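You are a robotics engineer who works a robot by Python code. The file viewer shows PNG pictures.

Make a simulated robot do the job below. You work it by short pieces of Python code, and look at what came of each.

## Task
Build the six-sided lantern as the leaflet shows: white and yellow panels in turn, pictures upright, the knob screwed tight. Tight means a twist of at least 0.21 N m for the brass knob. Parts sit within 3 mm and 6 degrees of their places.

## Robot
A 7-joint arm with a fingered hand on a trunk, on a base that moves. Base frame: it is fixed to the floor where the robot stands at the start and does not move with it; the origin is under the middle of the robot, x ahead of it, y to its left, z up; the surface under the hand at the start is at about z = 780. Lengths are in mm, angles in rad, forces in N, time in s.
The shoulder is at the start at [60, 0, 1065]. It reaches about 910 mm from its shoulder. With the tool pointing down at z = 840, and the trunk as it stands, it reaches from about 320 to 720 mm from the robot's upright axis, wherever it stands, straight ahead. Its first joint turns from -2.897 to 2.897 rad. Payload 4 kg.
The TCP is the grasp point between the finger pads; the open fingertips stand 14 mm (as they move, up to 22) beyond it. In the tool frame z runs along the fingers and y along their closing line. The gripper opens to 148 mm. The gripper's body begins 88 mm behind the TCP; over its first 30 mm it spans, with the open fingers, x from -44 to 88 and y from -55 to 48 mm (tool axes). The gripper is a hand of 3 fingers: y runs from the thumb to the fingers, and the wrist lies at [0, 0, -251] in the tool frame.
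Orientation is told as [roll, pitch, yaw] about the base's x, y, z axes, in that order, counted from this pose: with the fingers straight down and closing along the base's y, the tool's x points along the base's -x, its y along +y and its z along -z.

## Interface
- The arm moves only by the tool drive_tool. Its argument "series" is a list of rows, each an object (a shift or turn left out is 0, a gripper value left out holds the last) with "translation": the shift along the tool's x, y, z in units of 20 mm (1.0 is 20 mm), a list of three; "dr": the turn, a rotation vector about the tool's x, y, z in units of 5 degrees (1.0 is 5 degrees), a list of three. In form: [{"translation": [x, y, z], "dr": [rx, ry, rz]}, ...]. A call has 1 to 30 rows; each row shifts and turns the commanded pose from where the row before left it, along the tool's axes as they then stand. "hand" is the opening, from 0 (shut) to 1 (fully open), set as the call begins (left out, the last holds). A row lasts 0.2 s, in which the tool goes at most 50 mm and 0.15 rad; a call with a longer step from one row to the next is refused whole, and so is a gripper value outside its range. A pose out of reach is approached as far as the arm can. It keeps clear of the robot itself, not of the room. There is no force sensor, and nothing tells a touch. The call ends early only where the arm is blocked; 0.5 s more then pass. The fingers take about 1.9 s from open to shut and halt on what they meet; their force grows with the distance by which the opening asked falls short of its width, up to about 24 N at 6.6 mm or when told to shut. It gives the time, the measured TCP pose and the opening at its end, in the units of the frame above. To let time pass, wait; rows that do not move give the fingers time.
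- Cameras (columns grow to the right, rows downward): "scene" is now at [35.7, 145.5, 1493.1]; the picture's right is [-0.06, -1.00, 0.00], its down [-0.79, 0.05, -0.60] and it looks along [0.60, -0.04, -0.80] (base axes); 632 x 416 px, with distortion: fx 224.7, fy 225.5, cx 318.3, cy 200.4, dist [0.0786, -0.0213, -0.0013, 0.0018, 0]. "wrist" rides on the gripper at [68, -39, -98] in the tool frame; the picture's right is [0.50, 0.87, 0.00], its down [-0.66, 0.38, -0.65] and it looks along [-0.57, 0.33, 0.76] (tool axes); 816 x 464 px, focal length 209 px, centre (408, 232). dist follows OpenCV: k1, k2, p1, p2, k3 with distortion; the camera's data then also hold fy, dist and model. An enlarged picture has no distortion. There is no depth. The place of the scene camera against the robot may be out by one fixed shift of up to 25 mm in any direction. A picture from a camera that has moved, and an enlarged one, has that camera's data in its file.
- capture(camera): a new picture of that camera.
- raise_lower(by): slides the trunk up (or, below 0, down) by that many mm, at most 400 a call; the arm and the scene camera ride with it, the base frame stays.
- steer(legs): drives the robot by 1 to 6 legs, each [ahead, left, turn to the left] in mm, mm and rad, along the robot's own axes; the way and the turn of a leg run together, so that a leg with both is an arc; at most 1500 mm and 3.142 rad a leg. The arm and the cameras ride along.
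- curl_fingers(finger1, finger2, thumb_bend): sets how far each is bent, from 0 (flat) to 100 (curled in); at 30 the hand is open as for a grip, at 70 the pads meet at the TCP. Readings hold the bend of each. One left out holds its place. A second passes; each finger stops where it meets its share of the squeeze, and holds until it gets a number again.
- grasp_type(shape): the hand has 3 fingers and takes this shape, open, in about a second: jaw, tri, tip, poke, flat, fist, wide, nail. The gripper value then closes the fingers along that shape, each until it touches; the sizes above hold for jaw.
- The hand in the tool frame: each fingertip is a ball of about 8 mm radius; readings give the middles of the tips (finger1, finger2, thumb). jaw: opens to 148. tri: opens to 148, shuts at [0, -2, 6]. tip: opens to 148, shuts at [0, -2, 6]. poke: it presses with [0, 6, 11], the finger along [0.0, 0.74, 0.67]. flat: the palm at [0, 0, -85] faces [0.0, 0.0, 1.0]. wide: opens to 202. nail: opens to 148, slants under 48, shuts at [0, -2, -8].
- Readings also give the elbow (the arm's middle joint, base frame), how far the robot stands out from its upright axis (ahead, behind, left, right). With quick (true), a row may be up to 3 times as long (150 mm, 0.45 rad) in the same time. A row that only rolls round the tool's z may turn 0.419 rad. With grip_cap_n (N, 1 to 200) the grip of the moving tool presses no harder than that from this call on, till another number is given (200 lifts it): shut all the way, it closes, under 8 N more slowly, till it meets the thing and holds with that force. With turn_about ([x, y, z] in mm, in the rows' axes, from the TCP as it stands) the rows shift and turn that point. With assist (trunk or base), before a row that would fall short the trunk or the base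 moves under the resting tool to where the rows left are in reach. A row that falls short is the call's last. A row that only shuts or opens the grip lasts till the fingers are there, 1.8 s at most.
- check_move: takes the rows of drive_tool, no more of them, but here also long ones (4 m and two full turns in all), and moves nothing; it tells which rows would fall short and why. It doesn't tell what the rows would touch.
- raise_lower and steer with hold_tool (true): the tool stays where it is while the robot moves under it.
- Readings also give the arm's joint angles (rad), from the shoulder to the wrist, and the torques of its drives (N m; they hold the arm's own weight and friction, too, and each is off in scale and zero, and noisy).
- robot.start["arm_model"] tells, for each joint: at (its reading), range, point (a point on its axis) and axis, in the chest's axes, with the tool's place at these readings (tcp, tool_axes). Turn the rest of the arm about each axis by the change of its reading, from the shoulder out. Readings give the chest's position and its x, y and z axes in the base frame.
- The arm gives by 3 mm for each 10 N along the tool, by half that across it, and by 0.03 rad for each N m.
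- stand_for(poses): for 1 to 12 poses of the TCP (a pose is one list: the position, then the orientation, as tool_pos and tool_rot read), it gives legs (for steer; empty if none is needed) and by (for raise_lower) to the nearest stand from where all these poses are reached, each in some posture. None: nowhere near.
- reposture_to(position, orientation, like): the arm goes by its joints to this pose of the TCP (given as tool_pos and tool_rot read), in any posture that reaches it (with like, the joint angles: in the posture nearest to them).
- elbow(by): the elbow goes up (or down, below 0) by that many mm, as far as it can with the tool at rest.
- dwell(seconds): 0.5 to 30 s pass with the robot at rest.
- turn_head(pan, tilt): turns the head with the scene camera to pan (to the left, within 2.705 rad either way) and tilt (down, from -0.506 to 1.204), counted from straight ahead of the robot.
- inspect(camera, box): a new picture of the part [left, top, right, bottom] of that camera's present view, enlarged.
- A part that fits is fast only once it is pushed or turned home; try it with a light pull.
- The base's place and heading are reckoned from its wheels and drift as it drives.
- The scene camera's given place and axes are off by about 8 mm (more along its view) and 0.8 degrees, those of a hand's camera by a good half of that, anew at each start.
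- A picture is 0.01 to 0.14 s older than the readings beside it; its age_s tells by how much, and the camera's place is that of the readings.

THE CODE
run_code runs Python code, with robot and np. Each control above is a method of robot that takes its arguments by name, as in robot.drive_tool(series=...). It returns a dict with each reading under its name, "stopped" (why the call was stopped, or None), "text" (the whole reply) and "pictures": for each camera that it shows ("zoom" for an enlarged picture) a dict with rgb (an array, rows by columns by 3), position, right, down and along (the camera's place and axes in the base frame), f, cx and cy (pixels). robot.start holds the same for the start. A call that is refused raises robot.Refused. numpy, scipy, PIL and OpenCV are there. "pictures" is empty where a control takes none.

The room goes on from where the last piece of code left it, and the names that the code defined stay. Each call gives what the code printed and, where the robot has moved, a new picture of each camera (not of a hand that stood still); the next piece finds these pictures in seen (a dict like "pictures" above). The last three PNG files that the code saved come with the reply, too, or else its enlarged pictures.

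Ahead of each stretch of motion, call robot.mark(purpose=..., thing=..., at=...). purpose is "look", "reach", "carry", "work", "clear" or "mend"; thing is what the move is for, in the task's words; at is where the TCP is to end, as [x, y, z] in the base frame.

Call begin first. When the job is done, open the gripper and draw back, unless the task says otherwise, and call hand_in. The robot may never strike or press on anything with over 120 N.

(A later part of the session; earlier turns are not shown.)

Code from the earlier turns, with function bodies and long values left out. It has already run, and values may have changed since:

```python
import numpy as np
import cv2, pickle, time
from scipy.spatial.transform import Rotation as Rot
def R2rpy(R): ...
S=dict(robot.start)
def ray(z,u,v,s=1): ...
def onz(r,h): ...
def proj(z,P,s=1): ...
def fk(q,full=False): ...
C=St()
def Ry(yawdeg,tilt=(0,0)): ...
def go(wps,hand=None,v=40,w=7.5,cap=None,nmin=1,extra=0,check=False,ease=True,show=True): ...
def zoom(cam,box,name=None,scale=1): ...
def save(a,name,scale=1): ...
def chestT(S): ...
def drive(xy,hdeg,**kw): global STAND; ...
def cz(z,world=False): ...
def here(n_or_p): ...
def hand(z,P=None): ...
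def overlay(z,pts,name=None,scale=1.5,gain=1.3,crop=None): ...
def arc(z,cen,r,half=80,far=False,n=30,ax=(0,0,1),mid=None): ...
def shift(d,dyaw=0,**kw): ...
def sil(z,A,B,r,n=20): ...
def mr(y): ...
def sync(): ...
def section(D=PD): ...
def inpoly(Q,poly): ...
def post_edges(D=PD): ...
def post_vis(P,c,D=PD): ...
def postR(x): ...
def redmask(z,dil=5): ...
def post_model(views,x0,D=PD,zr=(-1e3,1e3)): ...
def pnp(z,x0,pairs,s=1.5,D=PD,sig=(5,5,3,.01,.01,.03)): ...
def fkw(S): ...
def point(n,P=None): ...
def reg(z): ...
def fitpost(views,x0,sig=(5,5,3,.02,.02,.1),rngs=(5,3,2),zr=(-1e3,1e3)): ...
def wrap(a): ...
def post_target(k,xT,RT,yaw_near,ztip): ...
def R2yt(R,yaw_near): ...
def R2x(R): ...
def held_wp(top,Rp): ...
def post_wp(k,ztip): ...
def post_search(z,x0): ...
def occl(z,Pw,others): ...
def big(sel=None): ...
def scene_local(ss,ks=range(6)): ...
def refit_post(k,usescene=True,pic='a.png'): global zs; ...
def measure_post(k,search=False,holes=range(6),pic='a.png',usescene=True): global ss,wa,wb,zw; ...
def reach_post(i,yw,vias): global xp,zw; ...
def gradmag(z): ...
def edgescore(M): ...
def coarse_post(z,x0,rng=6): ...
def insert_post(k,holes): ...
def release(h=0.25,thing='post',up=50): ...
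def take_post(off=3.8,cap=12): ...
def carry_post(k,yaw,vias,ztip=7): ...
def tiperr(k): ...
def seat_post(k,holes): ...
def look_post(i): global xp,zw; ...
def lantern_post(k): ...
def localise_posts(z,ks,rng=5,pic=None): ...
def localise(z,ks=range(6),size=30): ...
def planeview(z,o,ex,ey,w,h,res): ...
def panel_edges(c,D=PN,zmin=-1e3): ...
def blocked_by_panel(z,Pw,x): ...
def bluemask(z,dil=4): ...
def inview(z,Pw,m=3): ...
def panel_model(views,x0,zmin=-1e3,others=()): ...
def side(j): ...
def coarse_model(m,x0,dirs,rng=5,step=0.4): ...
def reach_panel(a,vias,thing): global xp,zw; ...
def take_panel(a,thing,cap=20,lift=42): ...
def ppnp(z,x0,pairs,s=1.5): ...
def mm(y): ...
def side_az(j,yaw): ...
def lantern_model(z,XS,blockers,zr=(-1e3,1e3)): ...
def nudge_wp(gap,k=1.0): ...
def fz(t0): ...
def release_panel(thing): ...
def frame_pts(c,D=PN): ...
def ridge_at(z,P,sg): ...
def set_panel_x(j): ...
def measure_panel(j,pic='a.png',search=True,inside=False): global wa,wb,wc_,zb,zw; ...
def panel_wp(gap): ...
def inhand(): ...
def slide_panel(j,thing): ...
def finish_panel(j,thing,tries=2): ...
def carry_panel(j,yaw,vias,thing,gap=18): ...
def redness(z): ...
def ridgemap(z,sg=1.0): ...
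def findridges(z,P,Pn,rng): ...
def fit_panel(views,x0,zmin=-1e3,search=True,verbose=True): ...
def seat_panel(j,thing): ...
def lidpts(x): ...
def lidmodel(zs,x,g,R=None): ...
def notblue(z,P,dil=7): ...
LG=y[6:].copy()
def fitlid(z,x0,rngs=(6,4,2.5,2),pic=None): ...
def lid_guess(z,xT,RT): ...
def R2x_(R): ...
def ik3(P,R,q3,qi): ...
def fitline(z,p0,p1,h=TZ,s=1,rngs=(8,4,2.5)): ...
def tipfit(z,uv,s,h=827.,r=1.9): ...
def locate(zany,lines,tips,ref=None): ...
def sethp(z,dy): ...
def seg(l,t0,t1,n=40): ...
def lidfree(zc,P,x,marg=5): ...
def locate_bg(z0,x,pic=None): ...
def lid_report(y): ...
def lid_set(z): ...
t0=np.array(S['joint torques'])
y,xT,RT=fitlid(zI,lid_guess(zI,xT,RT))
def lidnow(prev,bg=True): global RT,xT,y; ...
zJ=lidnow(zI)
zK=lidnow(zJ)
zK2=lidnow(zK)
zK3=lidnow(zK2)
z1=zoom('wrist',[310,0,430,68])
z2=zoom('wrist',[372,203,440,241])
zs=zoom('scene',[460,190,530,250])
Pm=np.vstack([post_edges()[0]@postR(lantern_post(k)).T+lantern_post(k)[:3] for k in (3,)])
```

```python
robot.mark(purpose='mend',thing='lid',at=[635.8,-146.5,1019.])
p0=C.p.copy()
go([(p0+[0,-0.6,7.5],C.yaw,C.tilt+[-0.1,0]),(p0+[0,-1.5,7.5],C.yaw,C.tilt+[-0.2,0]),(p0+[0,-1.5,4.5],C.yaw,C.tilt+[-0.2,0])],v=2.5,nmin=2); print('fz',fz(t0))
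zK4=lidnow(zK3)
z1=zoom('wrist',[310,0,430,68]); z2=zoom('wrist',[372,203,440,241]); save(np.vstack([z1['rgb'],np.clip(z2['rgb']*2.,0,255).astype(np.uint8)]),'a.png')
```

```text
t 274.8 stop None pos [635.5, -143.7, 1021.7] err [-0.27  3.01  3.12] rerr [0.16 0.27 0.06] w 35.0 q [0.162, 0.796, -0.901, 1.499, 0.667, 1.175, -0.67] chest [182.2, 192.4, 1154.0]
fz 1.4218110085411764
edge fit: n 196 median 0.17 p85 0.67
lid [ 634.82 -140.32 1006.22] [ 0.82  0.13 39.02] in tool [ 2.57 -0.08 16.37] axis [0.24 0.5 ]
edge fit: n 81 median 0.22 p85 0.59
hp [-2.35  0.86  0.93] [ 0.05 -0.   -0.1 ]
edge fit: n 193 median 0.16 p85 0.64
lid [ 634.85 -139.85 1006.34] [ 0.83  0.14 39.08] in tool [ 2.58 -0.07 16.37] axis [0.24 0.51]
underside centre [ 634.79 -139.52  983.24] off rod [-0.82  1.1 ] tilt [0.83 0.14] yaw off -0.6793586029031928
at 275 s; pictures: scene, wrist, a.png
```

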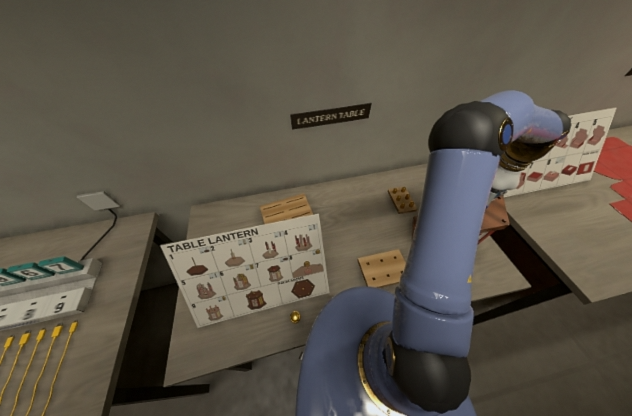

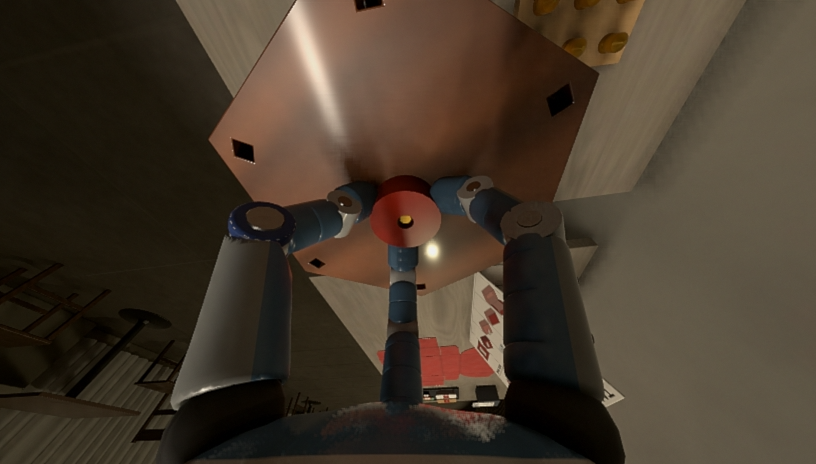

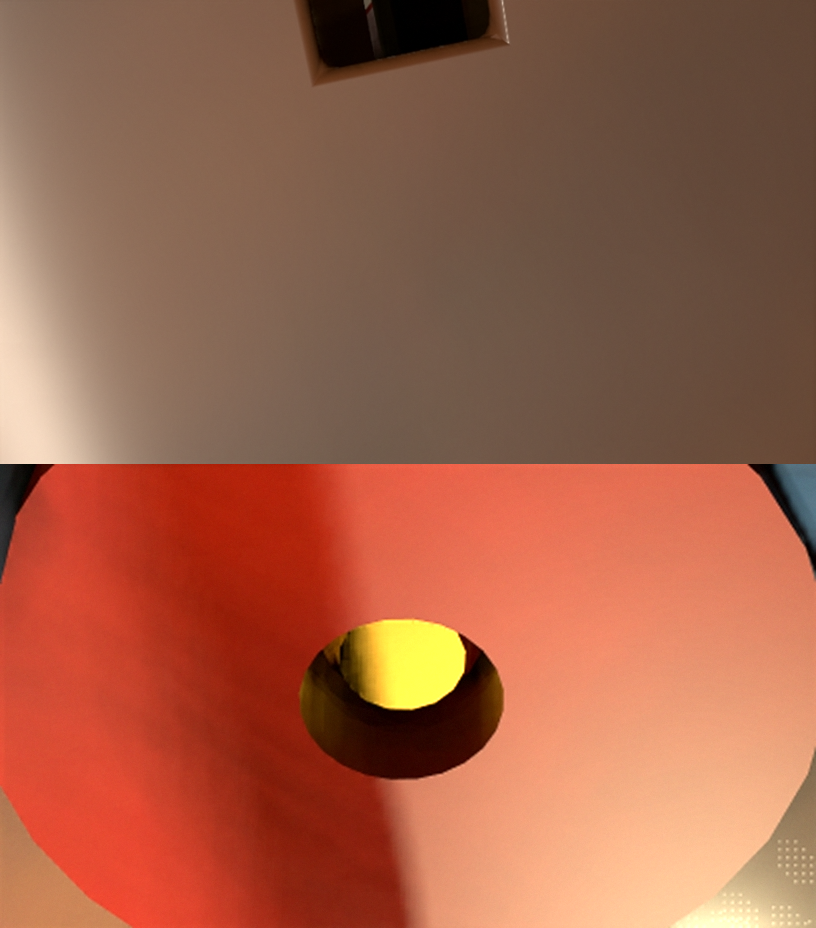

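```python
robot.mark(purpose='carry',thing='lid',at=[635.8,-145.5,1000.])
go([(C.p+[0.2,0.8,-2],C.yaw+0.3,C.tilt+[-0.15,-0.1]),(C.p+[0.2,1.1,-11],C.yaw+0.5,C.tilt+[-0.3,-0.1])],v=3,nmin=2); print('fz',fz(t0))
zK5=lidnow(zK4)
z1=zoom('wrist',[310,0,430,68]); z2=zoom('wrist',[372,203,440,241]); save(np.vstack([z1['rgb'],np.clip(z2['rgb']*1.5,0,255).astype(np.uint8)]),'a.png')
```

```text
t 276.5 stop None pos [635.6, -143.9, 1011.3] err [-0.37  1.71  3.72] rerr [-0.    0.37  0.07] w 34.4 q [0.161, 0.806, -0.888, 1.517, 0.672, 1.143, -0.682] chest [182.2, 192.0, 1154.0]
fz 1.1250008864467527
edge fit: n 195 median 0.17 p85 0.73
lid [ 634.82 -139.73  995.72] [ 0.25  0.24 39.68] in tool [ 2.51 -0.1  16.59] axis [0.41 0.44]
edge fit: n 84 median 0.21 p85 0.81
hp [-1.88  0.82  0.35] [ 0.07  0.01 -0.11]
edge fit: n 195 median 0.17 p85 0.73
lid [ 635.25 -139.75  995.11] [ 0.26  0.26 39.67] in tool [ 2.51 -0.1  16.59] axis [0.41 0.44]
underside centre [ 635.14 -139.64  972.01] off rod [-0.47  0.98] tilt [0.26 0.26] yaw off -0.08875047867660868
at 276 s; pictures: scene, wrist, a.png
```

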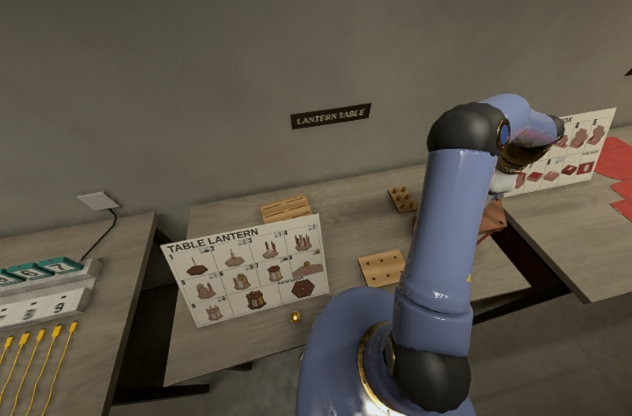

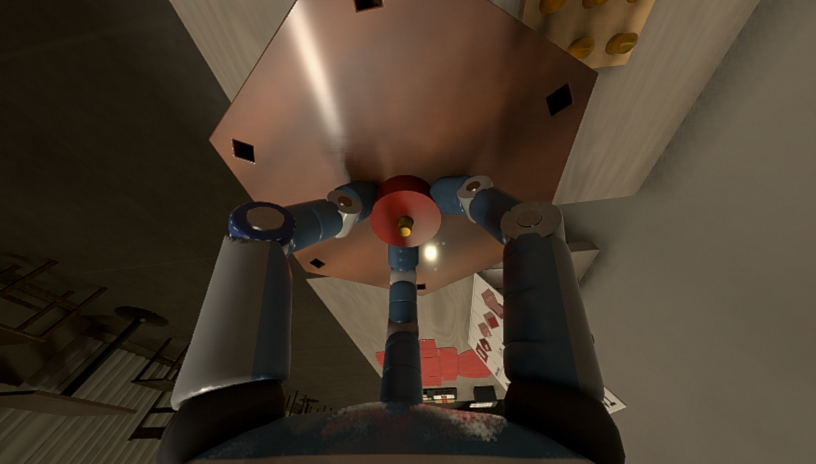

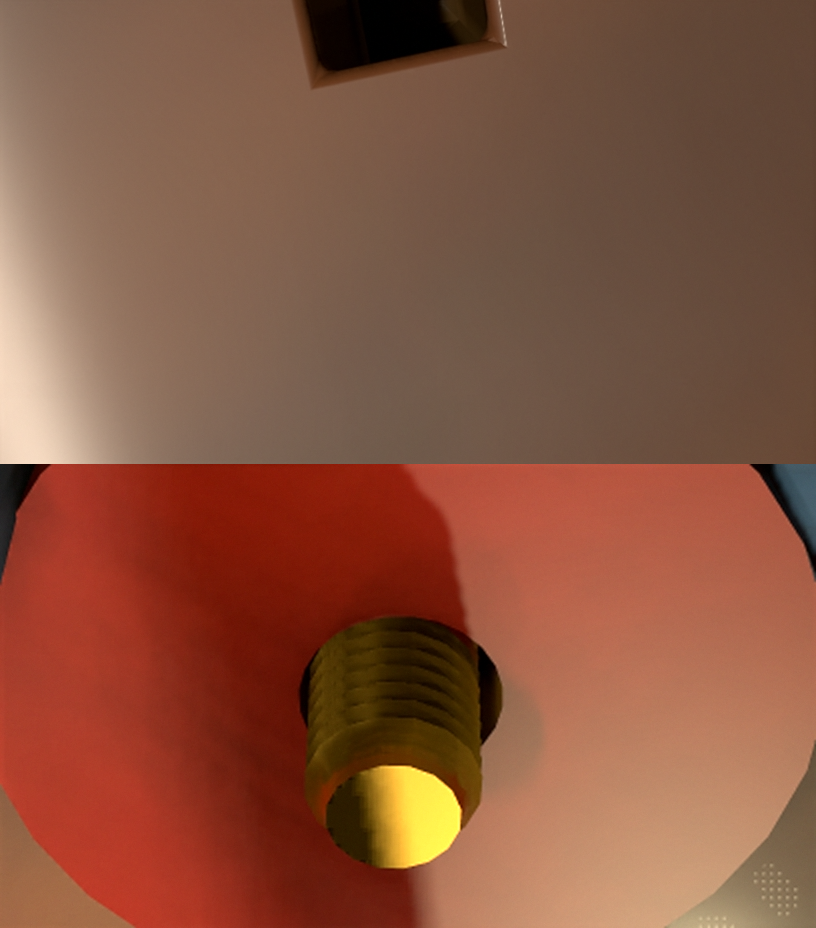

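```python
go([(C.p+[0,0.1,-11.5],C.yaw,C.tilt+[-0.1,-0.1])],v=3,nmin=2); print('fz',fz(t0))
zK6=lidnow(zK5)
z1=zoom('wrist',[310,0,430,68]); z2=zoom('wrist',[360,205,452,257]); save(np.vstack([np.clip(z1['rgb']*1.5,0,255).astype(np.uint8),np.clip(z2['rgb']*1.5,0,255).astype(np.uint8)]),'a.png')
zs=zoom('scene',[460,190,530,250],'b.png',1.3)
```

```text
t 278.2 stop None pos [635.7, -144.7, 1006.5] err [-0.27  0.81 10.42] rerr [0.19 0.16 0.07] w 35.3 q [0.169, 0.813, -0.878, 1.52, 0.681, 1.129, -0.689] chest [181.2, 193.9, 1154.1]
fz 17.505649083005
edge fit: n 193 median 0.15 p85 0.78
lid [ 635.21 -139.99  990.77] [ 0.16 -0.02 39.7 ] in tool [ 2.75 -0.07 15.73] axis [0.54 0.42]
edge fit: n 83 median 0.25 p85 0.75
hp [-1.81  0.99  0.02] [ 0.08  0.03 -0.15]
edge fit: n 193 median 0.15 p85 0.78
lid [ 635.21 -139.8   990.43] [ 0.17 -0.   39.66] in tool [ 2.75 -0.07 15.73] axis [0.54 0.42]
underside centre [ 635.21 -139.73  967.33] off rod [-0.4   0.89] tilt [ 0.17 -0.  ] yaw off -0.1004385500171665
at 278 s; pictures: scene, wrist, a.png, b.png
```

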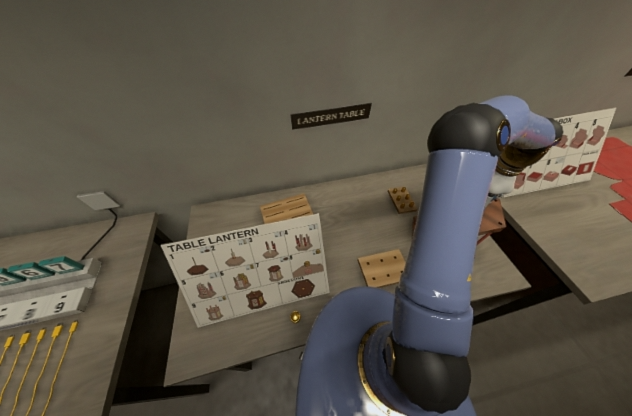

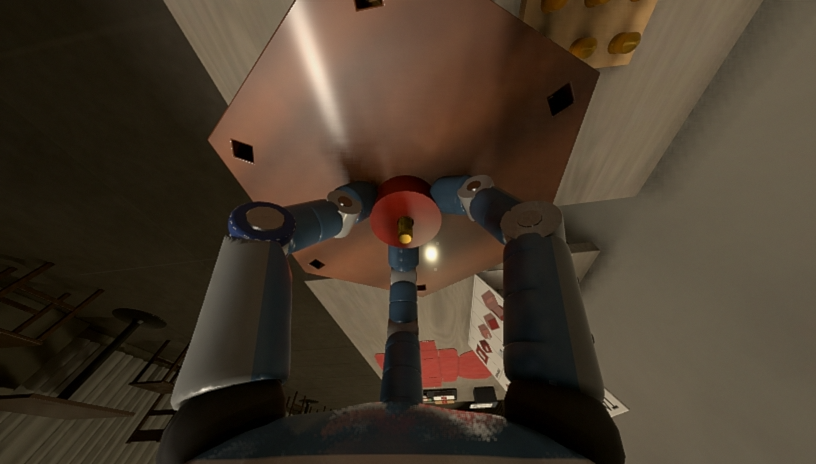

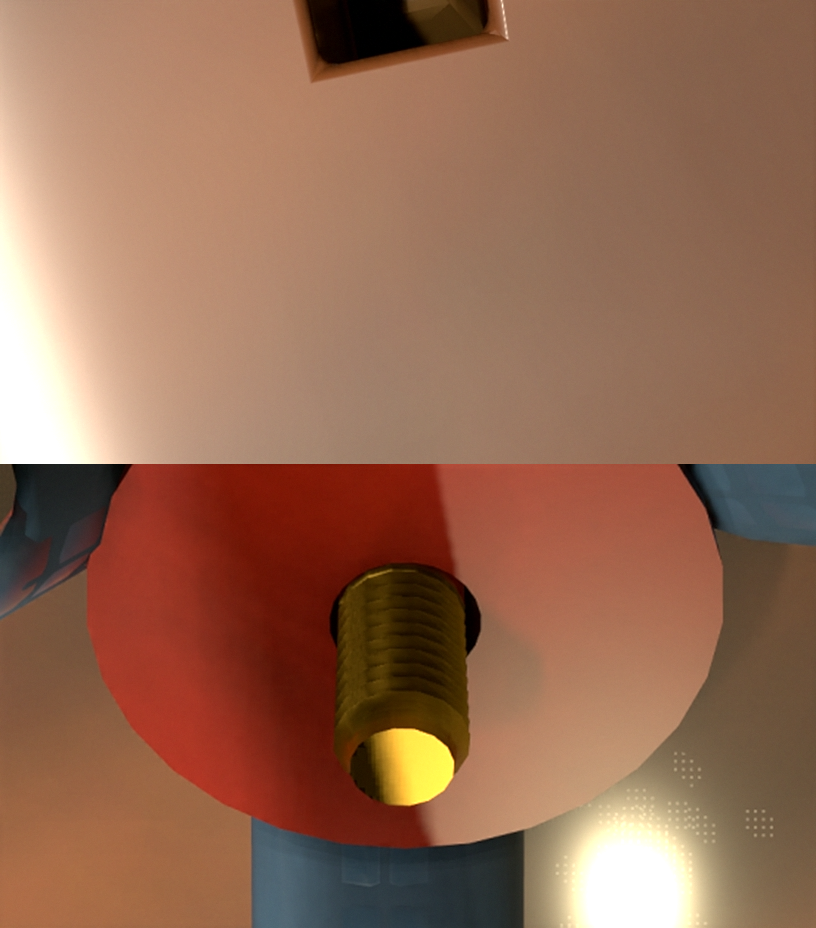

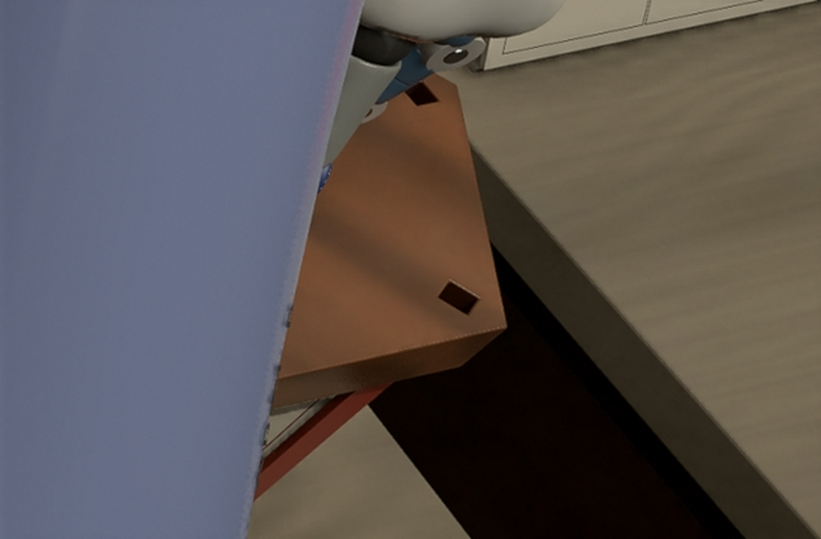

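```python
z2=zoom('wrist',[385,208,427,246]); z1=zoom('wrist',[345,0,395,28]); print(z2['f'],z1['f'])
g=lambda im,k:(255*np.clip(im/255.*k,0,1)**0.7).astype(np.uint8)
save(np.vstack([g(z1['rgb'],1.6),g(z2['rgb'],1.6)]),'a.png',1.3)
zs=zoom('scene',[475,205,525,240]); zc=cz(zs); im=cv2.resize(g(zs['rgb'],1.5),None,fx=2,fy=2,interpolation=cv2.INTER_CUBIC)
def line(im,zc,A,B,s=2,col=(0,255,0)):
    a,b=proj(zc,np.array([A,B]),s); cv2.line(im,tuple((a*16).astype(int).tolist()),tuple((b*16).astype(int).tolist()),col,1,cv2.LINE_AA,4)
a=y[5]+np.radians(60)*np.arange(7); U=np.c_[np.cos(a),np.sin(a),0*a]*105.5+y[:3]
for k in (2,3):
    line(im,zc,U[k],U[k+1])
line(im,zc,U[3],U[3]-[0,0,23.1]); line(im,zc,U[2]-[0,0,23.1],U[3]-[0,0,23.1])
save(im,'b.png')
```

```text
2553.9 3346.5
at 278 s; pictures: a.png, b.png
```

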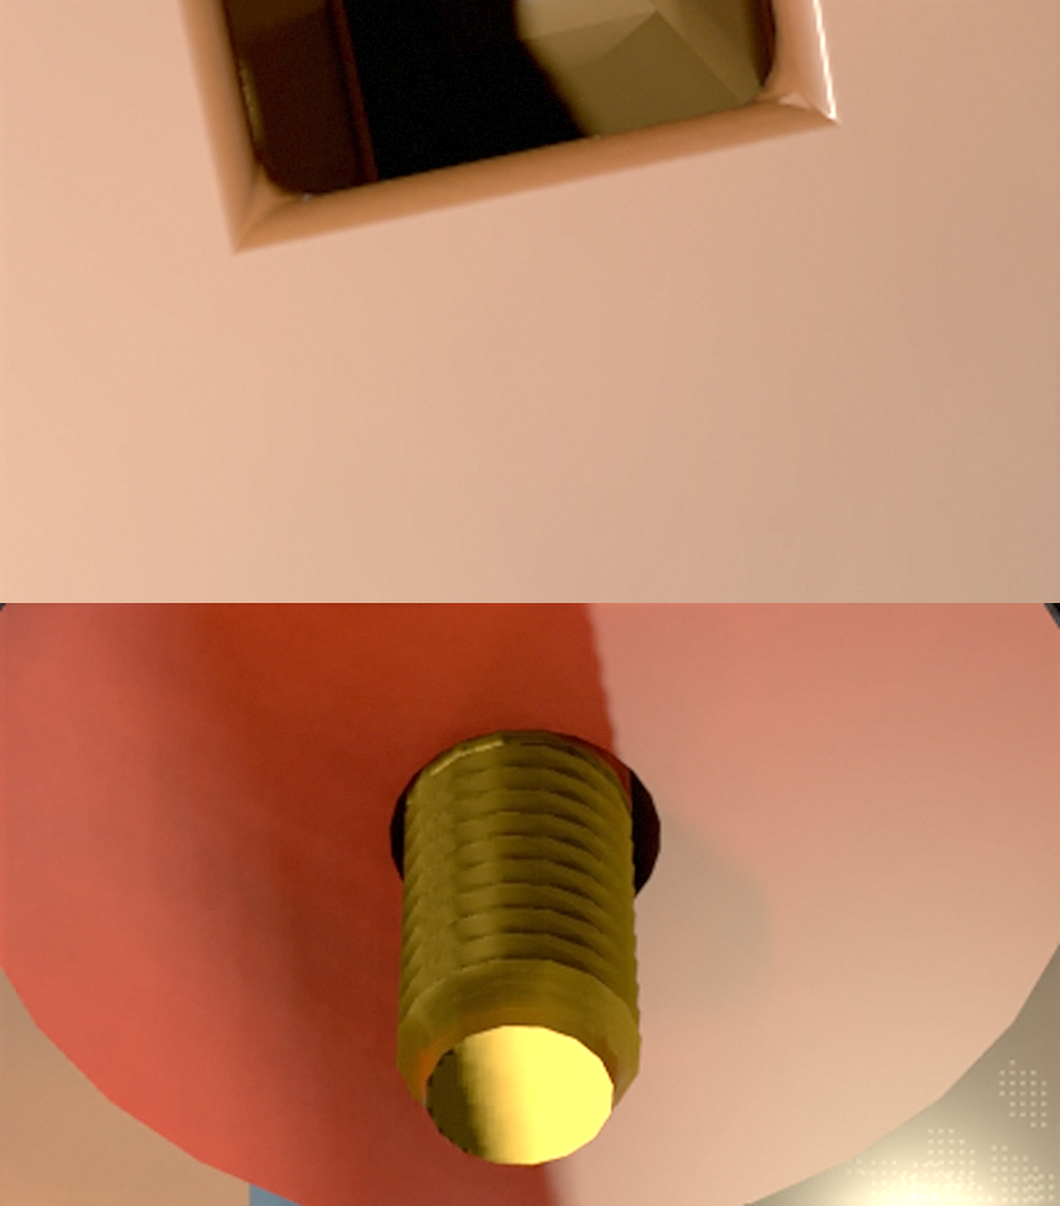

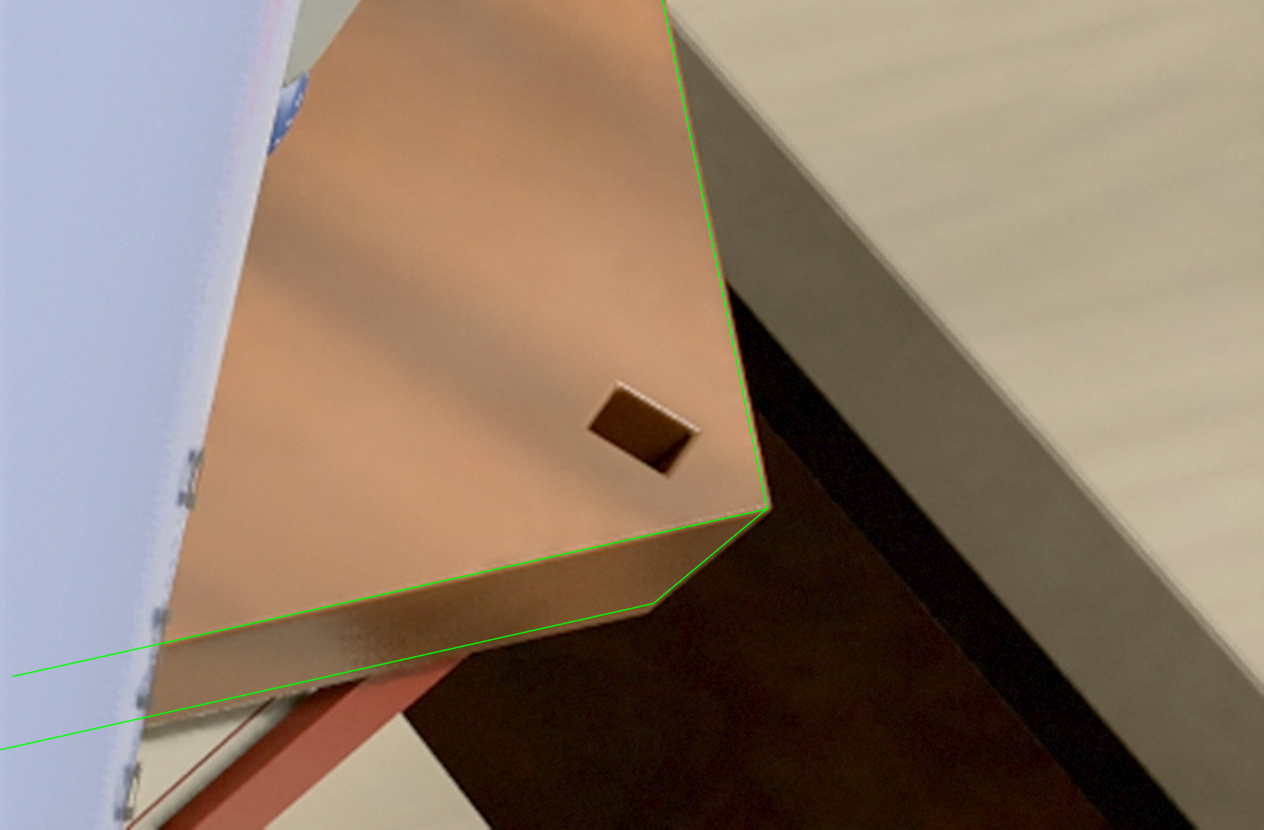

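```python
LIDS=y.copy()
zk=zoom('scene',[270,298,320,336],'a.png',1.6); zk2=zoom('scene',[170,250,400,416],'b.png',1.6); print(zk['f'],zk2['f'])
print(here([378,413,803]),proj(cz(zk),here([378,413,803]),1.6))
```

```text
2572.8 594.3
[375.42 423.91 803.  ] [[518.66 347.24]]
at 278 s; pictures: a.png, b.png
```

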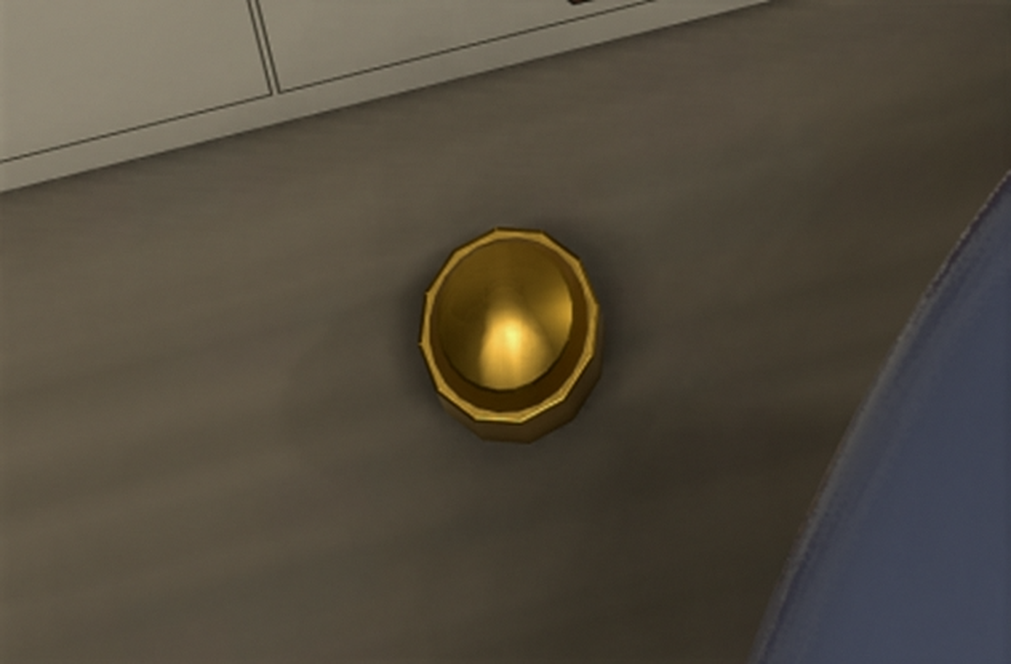

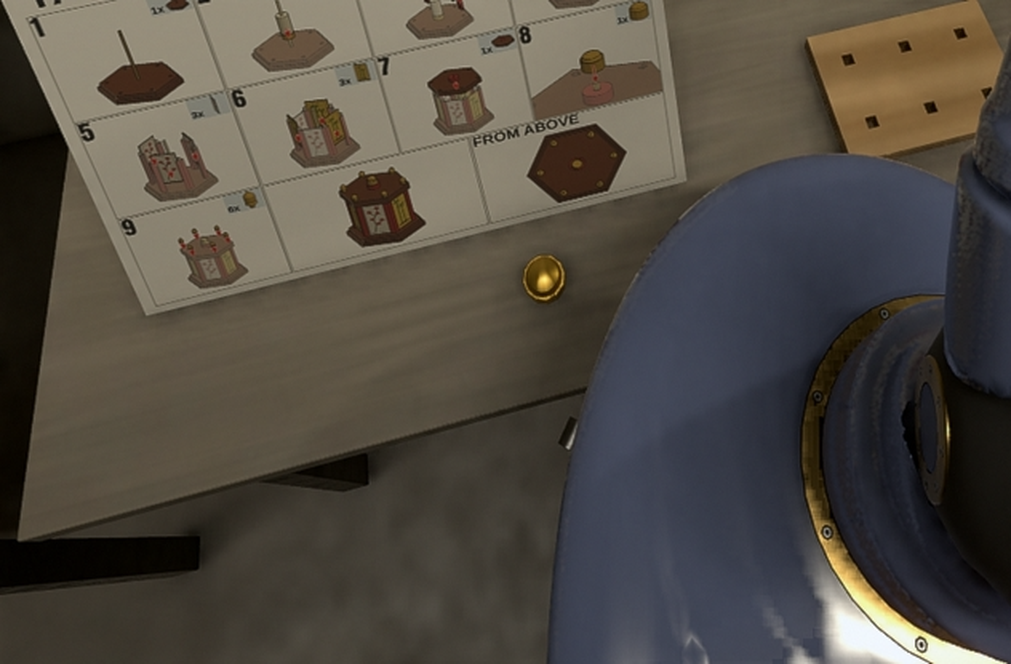

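```python
zc=cz(zk); KN=onz(ray(zc,511,324,1.6),799.); print('knob',KN,[np.linalg.norm(onz(ray(zc,u,v,1.6),799.)-KN).round(1) for u,v in((420,343),(602,305),(498,227),(522,421))])
print('leaflet foot',[onz(ray(zc,u,v,1.6),781.).round(1) for u,v in((0,192),(765,0))])
zc2=cz(zk2); print('leaflet',[onz(ray(zc2,u,v,1.6),781.).round(1) for u,v in((147,315),(686,181))], here([523,738,1045]),here([588,325,1045]))
for h in (900,940): print('deck',h,[onz(ray(zc2,u,v,1.6),h).round(0)[:2].tolist() for u,v in((550,640),(565,470),(590,375),(625,290),(680,218),(750,170),(840,154),(930,172))])
ch,A=chestT(S); hd=np.arctan2(A[1,0],A[0,0])
for yw in (-81,-100):
  for zt in (797,900,1000):
    for q3 in (-0.8,0):
        q=ik3([KN[0],KN[1],zt],Ry(yw),q3,np.array([-1+q3*.7,0.2,q3,2.3,0,0.7,0.5])); p,R,ps,ax=fk(q,True); print(yw,zt,q,(ps@A.T+ch)[3].round())
```

```text
knob [379.92 425.6  799.  ] [np.float64(15.9), np.float64(15.9), np.float64(15.8), np.float64(15.4)]
leaflet foot [array([410.4, 519.7, 781. ]), array([435.6, 380.4, 781. ])]
leaflet [array([373.9, 726. , 781. ]), array([447.9, 312.2, 781. ])] [ 514.81  751.35 1045.  ] [ 586.9   339.53 1045.  ]
deck 900 [[181.0, 412.0], [256.0, 404.0], [303.0, 388.0], [349.0, 364.0], [391.0, 325.0], [420.0, 274.0], [427.0, 209.0], [411.0, 149.0]]
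deck 940 [[184.0, 409.0], [254.0, 401.0], [299.0, 386.0], [342.0, 364.0], [381.0, 327.0], [409.0, 278.0], [415.0, 218.0], [401.0, 161.0]]
-81 797 [-1.81  1.04 -0.8   2.46  1.81  0.69 -0.68] [ 190.  495. 1302.]
-81 797 [-1.02  0.76  0.    2.46 -0.   -0.08  0.87] [ 374.  417. 1373.]
-81 900 [-1.75  0.51 -0.8   2.53  0.99  0.43 -0.07] [ 230.  382. 1436.]
-81 900 [-1.02  0.37  0.    2.53  0.    0.25  0.87] [ 321.  328. 1455.]
-81 1000 [-1.8   0.05 -0.8   2.47  0.06  0.64  0.81] [ 256.  242. 1489.]
-81 1000 [-1.02  0.04  0.    2.47 -0.    0.64  0.87] [ 266.  236. 1489.]
-100 797 [-1.81  1.04 -0.8   2.46  1.81  0.69 -0.35] [ 190.  495. 1302.]
-100 797 [-1.02  0.76  0.    2.46 -0.   -0.08  1.2 ] [ 374.  417. 1373.]
-100 900 [-1.75  0.51 -0.8   2.53  0.99  0.43  0.26] [ 230.  382. 1436.]
-100 900 [-1.02  0.37 -0.    2.53  0.    0.25  1.2 ] [ 321.  328. 1455.]
-100 1000 [-1.8   0.05 -0.8   2.47  0.06  0.64  1.14] [ 256.  242. 1489.]
-100 1000 [-1.02  0.04  0.    2.47 -0.    0.64  1.2 ] [ 266.  236. 1489.]
at 278 s; pictures: none, as the robot has not moved
```

```python
robot.mark(purpose='clear',thing='lid',at=[636.,-145.5,1065.])
c0=C.p.copy()
go([(c0+[0,0,8],C.yaw)],hand=0.36,v=4,extra=1,ease=False); print(S['gripper_width'])
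```

```text
t 279.3 stop None pos [635.0, -145.0, 1006.4] err [-0.97  0.51  2.32] rerr [-0.03  0.47  0.07] w 52.9 q [0.155, 0.819, -0.901, 1.522, 0.691, 1.138, -0.695] chest [180.7, 192.9, 1153.7]
52.9
at 279 s; pictures: scene, wrist
```

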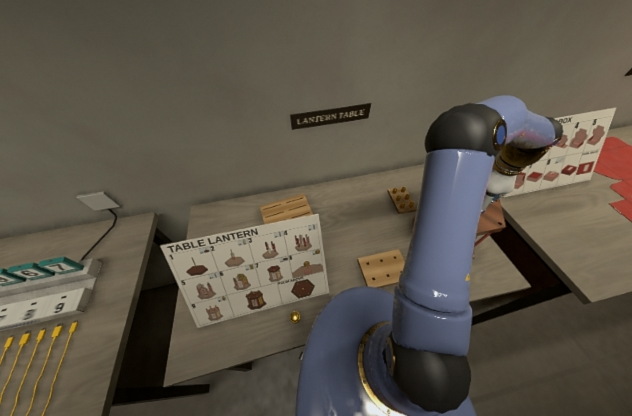

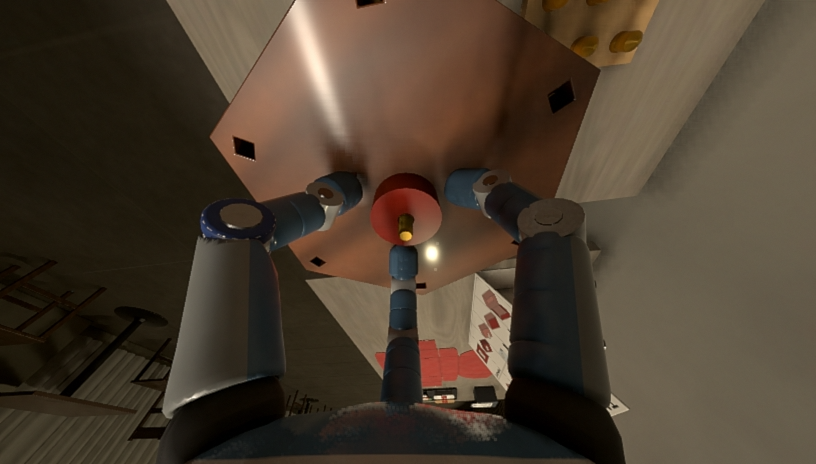

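```python
zM=lidnow(zK6)
go([(np.array([634.,-143.,1062.]),C.yaw,(0,0))],v=30)
robot.mark(purpose='reach',thing='brass knob',at=[380.,425.6,797.])
drive((200,52),9.5)
zN=zoom('wrist',[0,0,816,464]); reg(zN)
```

```text
edge fit: n 217 median 0.15 p85 0.88
lid [ 635.07 -140.09  990.27] [ 0.09  0.05 39.64] in tool [ 3.63 -0.24 17.05] axis [0.32 0.25]
edge fit: n 83 median 0.22 p85 0.68
hp [-1.62  1.55  0.27] [ 0.09 -0.01 -0.14]
edge fit: n 219 median 0.16 p85 0.84
lid [ 635.33 -139.52  990.51] [ 0.11  0.01 39.66] in tool [ 3.64 -0.24 17.05] axis [0.31 0.25]
underside centre [ 635.33 -139.47  967.41] off rod [-0.28  1.15] tilt [0.11 0.01] yaw off -0.10301651654008026
t 280.3 stop None pos [633.1, -140.7, 1064.7] err [-0.9  2.3  2.7] rerr [0.16 0.05 0.02] w 53.5 q [0.134, 0.742, -0.941, 1.461, 0.613, 1.253, -0.639] chest [181.0, 193.0, 1153.7]
t 282.1 stop None pos [699.0, -209.3, 1063.3] err [-0.44  1.85  1.5 ] rerr [-0.27  0.09  0.21] w 53.5 q [0.129, 0.74, -0.942, 1.463, 0.609, 1.248, -0.637] chest [200.9, 52.6, 1153.5]
robot [202.0, 49.9, 0.159] None
at 282 s; pictures: scene, wrist, 598_zoom.png, 599_zoom.png, 602_zoom.png
```

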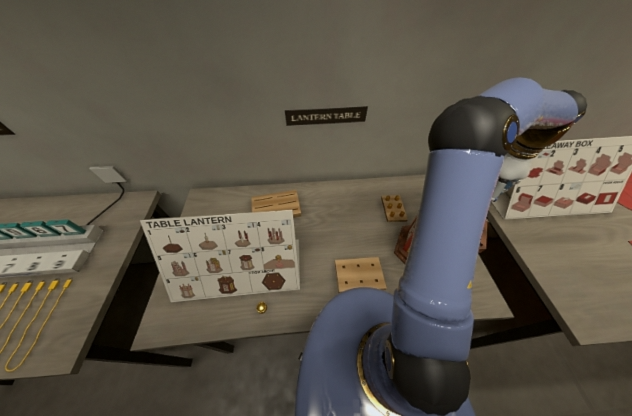

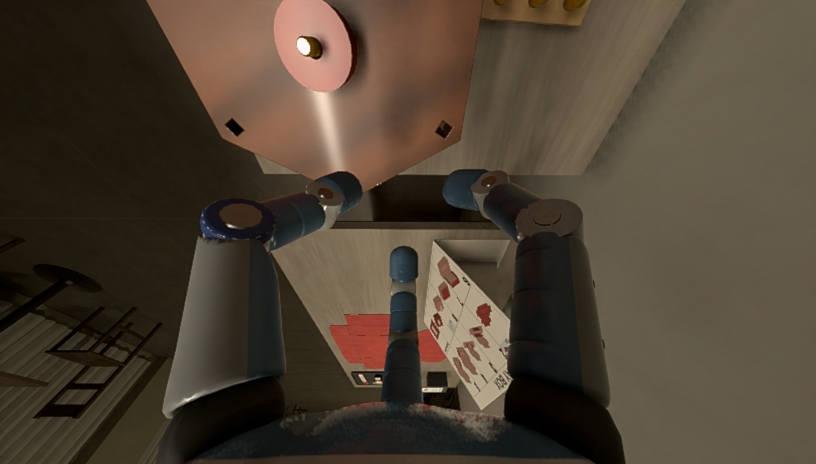

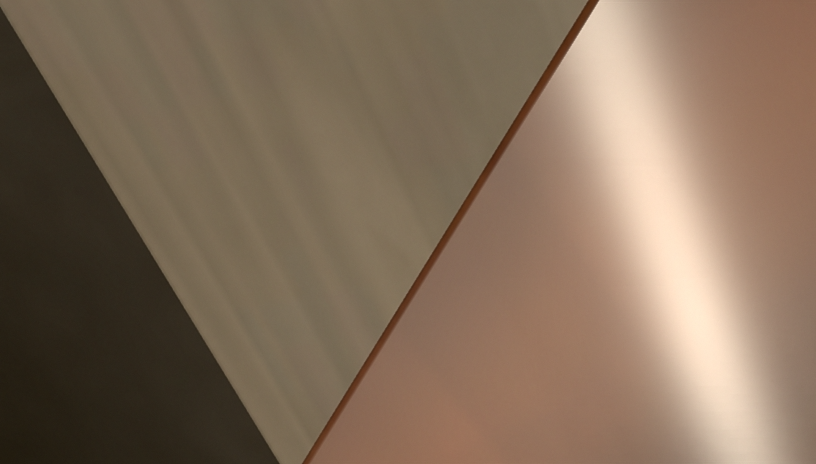

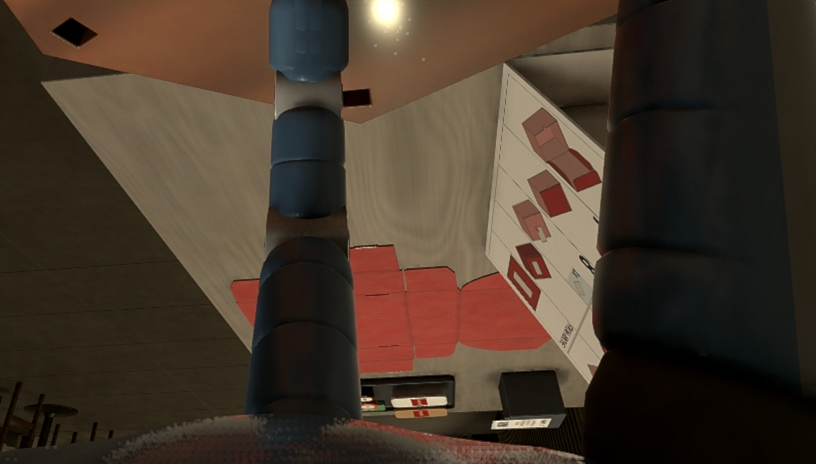

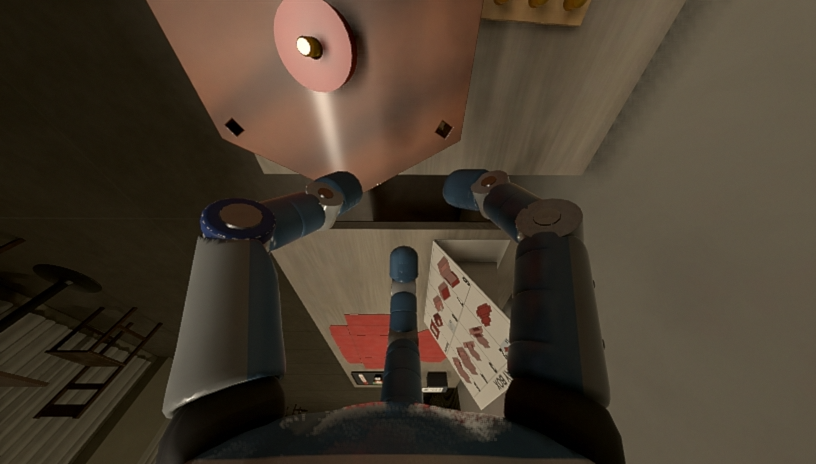

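```python
LID3=y.copy()
zN1=zoom('wrist',[170,0,500,190]); zc=cz(zN1)
P=lidmodel([(zc,slice(None))],LID3,LG)[0][1]; mk=notblue(zc,P); g=np.arange(-10,10.1,1.)
sc=np.array([[edgescore(lidmodel([(zc,mk)],LID3+[a,b,0,0,0,0],LG)) for b in g] for a in g]); i,j=np.unravel_index(sc.argmax(),sc.shape); print(g[i],g[j])
LID4,_,_=fitlid(zN1,LID3+[g[i],g[j],0,0,0,0],rngs=(8,5,3,2),pic='a.png')
da=LID4[5]-LID3[5]; R2=Rot.from_euler('z',da).as_matrix()
def s34(p): p=np.array(p,float); return np.r_[(R2@(p-LID3[:3]))[:2]+LID4[:2],p[2]]
print(np.degrees(da),s34(KN))
q=proj(cz(zoom('scene',[0,0,632,416])),s34(KN))[0]; zk=zoom('scene',[q[0]-25,q[1]-19,q[0]+25,q[1]+19]); overlay(cz(zk),[arc(cz(zk),s34(KN),15.9,half=175)[1]],'b.png',1.6)
```

```text
4.0 -3.0
edge fit: n 140 median 0.19 p85 0.78
lid [ 638.95 -143.15  989.48] [ 0.07 -0.13 39.72] in tool [ 42.61 -78.93  74.  ] axis [-0.39 -0.08]
0.05821966622944287 [382.96 421.7  799.  ]
at 282 s; pictures: a.png, b.png
```

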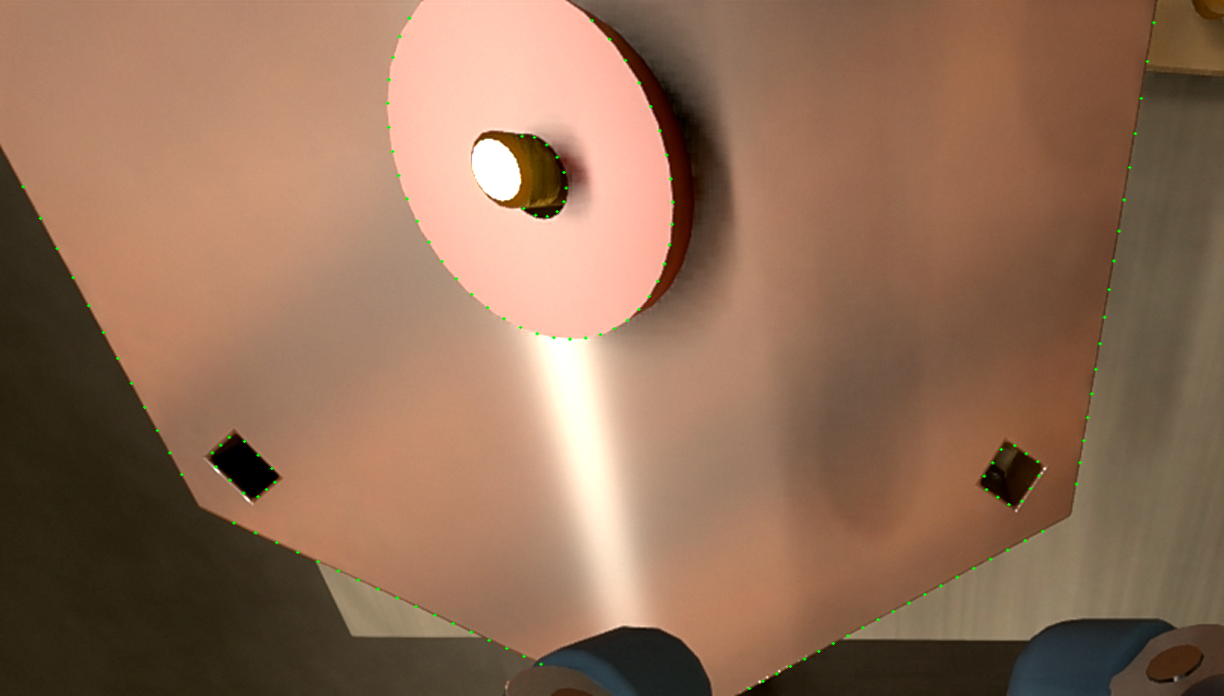

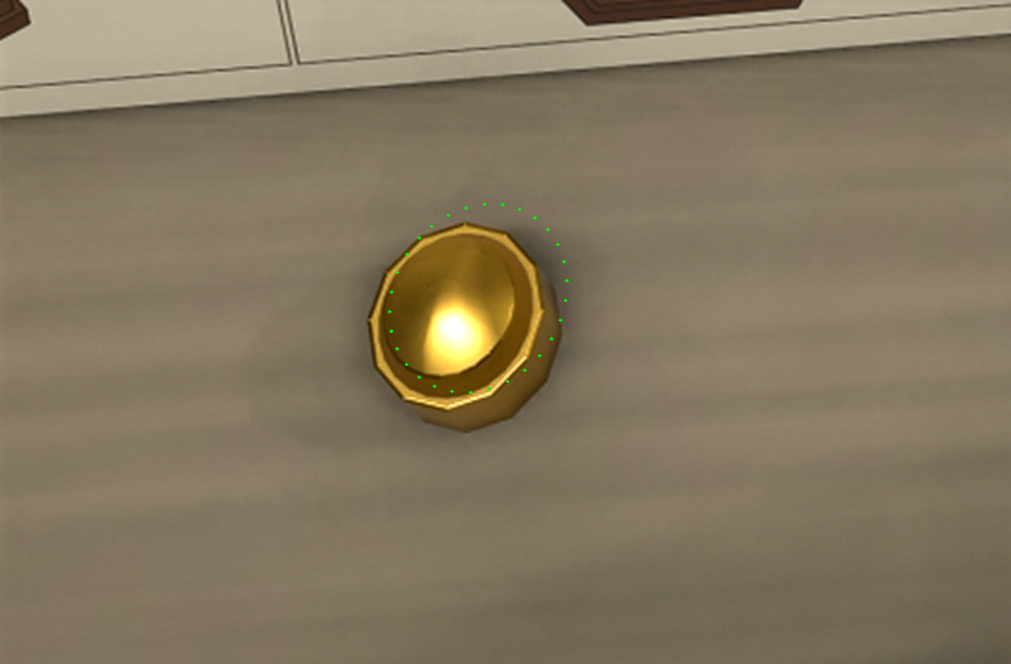

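```python
KN=onz(ray(cz(zk),456,316,1.6),799.); print(KN)
ch,A=chestT(S); hd=np.arctan2(A[1,0],A[0,0]); qn=np.array(S['joint angles'])
wps=[(np.array([600.,20.,1085.]),-70.,(0,0)),(np.array([480.,250.,1075.]),-15.,(0,0)),(np.array([400.,390.,1000.]),25.,(0,0)),(np.r_[KN[:2],880.],39.,(0,0))]
go(wps+[(np.r_[KN[:2],797.],39.,(0,0))],v=45,w=8,check=True)
q=ik3([390,400,1080],Ry(39),0,np.array([-1,0.2,0,2,0,0.9,-1.2])); print(q)
for s in np.linspace(0,1,9):
    p,R,ps,ax=fk(qn+(q-qn)*s,True); print(np.round(A@p+ch),np.round(np.degrees(R2rpy(A@R)),1),np.round(A@ps[3]+ch))
```

```text
[379.44 424.96 799.  ]
24 rows: every row is in reach
fingertips at the last pose, as now bent (base frame): [[343.0, 419.0, 791.0], [389.0, 458.0, 791.0], [399.0, 398.0, 791.0]]
[-1.04  0.11 -0.    2.06 -0.    0.97 -1.05]
[ 699. -209. 1064.] [   0.    -0.2 -109.2] [ 504.   42. 1388.]
[ 724. -108. 1056.] [ -1.2   2.4 -93.4] [ 488.   77. 1404.]
[ 728.   -3. 1053.] [ -1.8   4.7 -76.6] [ 465.  107. 1419.]
[ 710.   98. 1052.] [ -1.7   6.2 -58.9] [ 438.  131. 1434.]
[ 672.  191. 1055.] [ -1.    7.  -40.3] [ 407.  147. 1447.]
[ 617.  270. 1060.] [ -0.2   6.7 -21.1] [ 375.  156. 1458.]
[ 548.  333. 1066.] [ 0.6  5.4 -1.4] [ 343.  156. 1469.]
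[ 471.  376. 1073.] [ 0.7  3.1 18.7] [ 313.  148. 1477.]
[ 390.  400. 1080.] [-0.  0. 39.] [ 287.  132. 1484.]
at 282 s; pictures: scene, wrist
```

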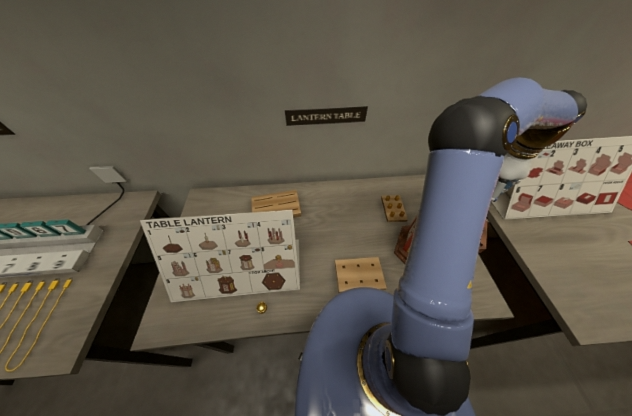

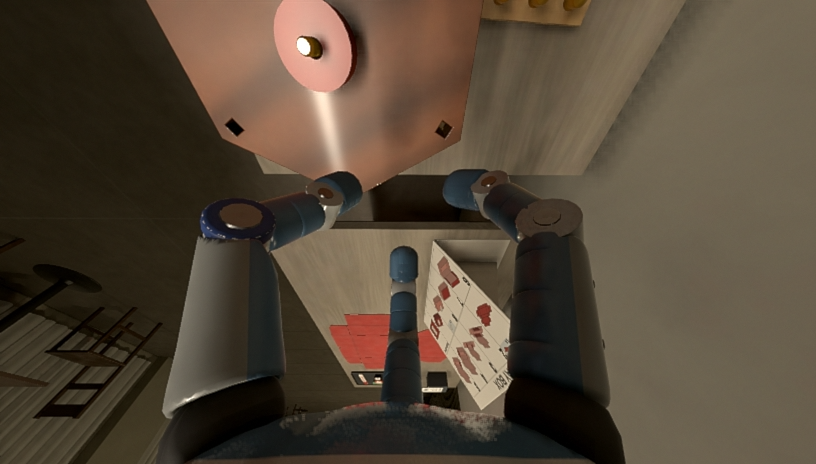

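```python
robot.mark(purpose='reach',thing='brass knob',at=[float(KN[0]),float(KN[1]),797.])
go(wps[:-1]+[(np.r_[KN[:2],860.],39.,(0,0))],v=45,w=8,hand=0.32)
zO=zoom('wrist',[0,0,816,464]); reg(zO); q=proj(cz(zO),KN)[0]
zO1=zoom('wrist',[q[0]-60,q[1]-40,q[0]+60,q[1]+40],'a.png',1.5)
```

```text
t 287.8 stop None pos [376.6, 424.6, 861.5] err [-2.84 -0.36  1.5 ] rerr [-0.35  0.16  0.02] w 47.2 q [-1.211, 0.651, -0.136, 2.128, 0.225, 0.382, -1.194] chest [200.8, 52.9, 1153.7]
at 288 s; pictures: scene, wrist, a.png
```

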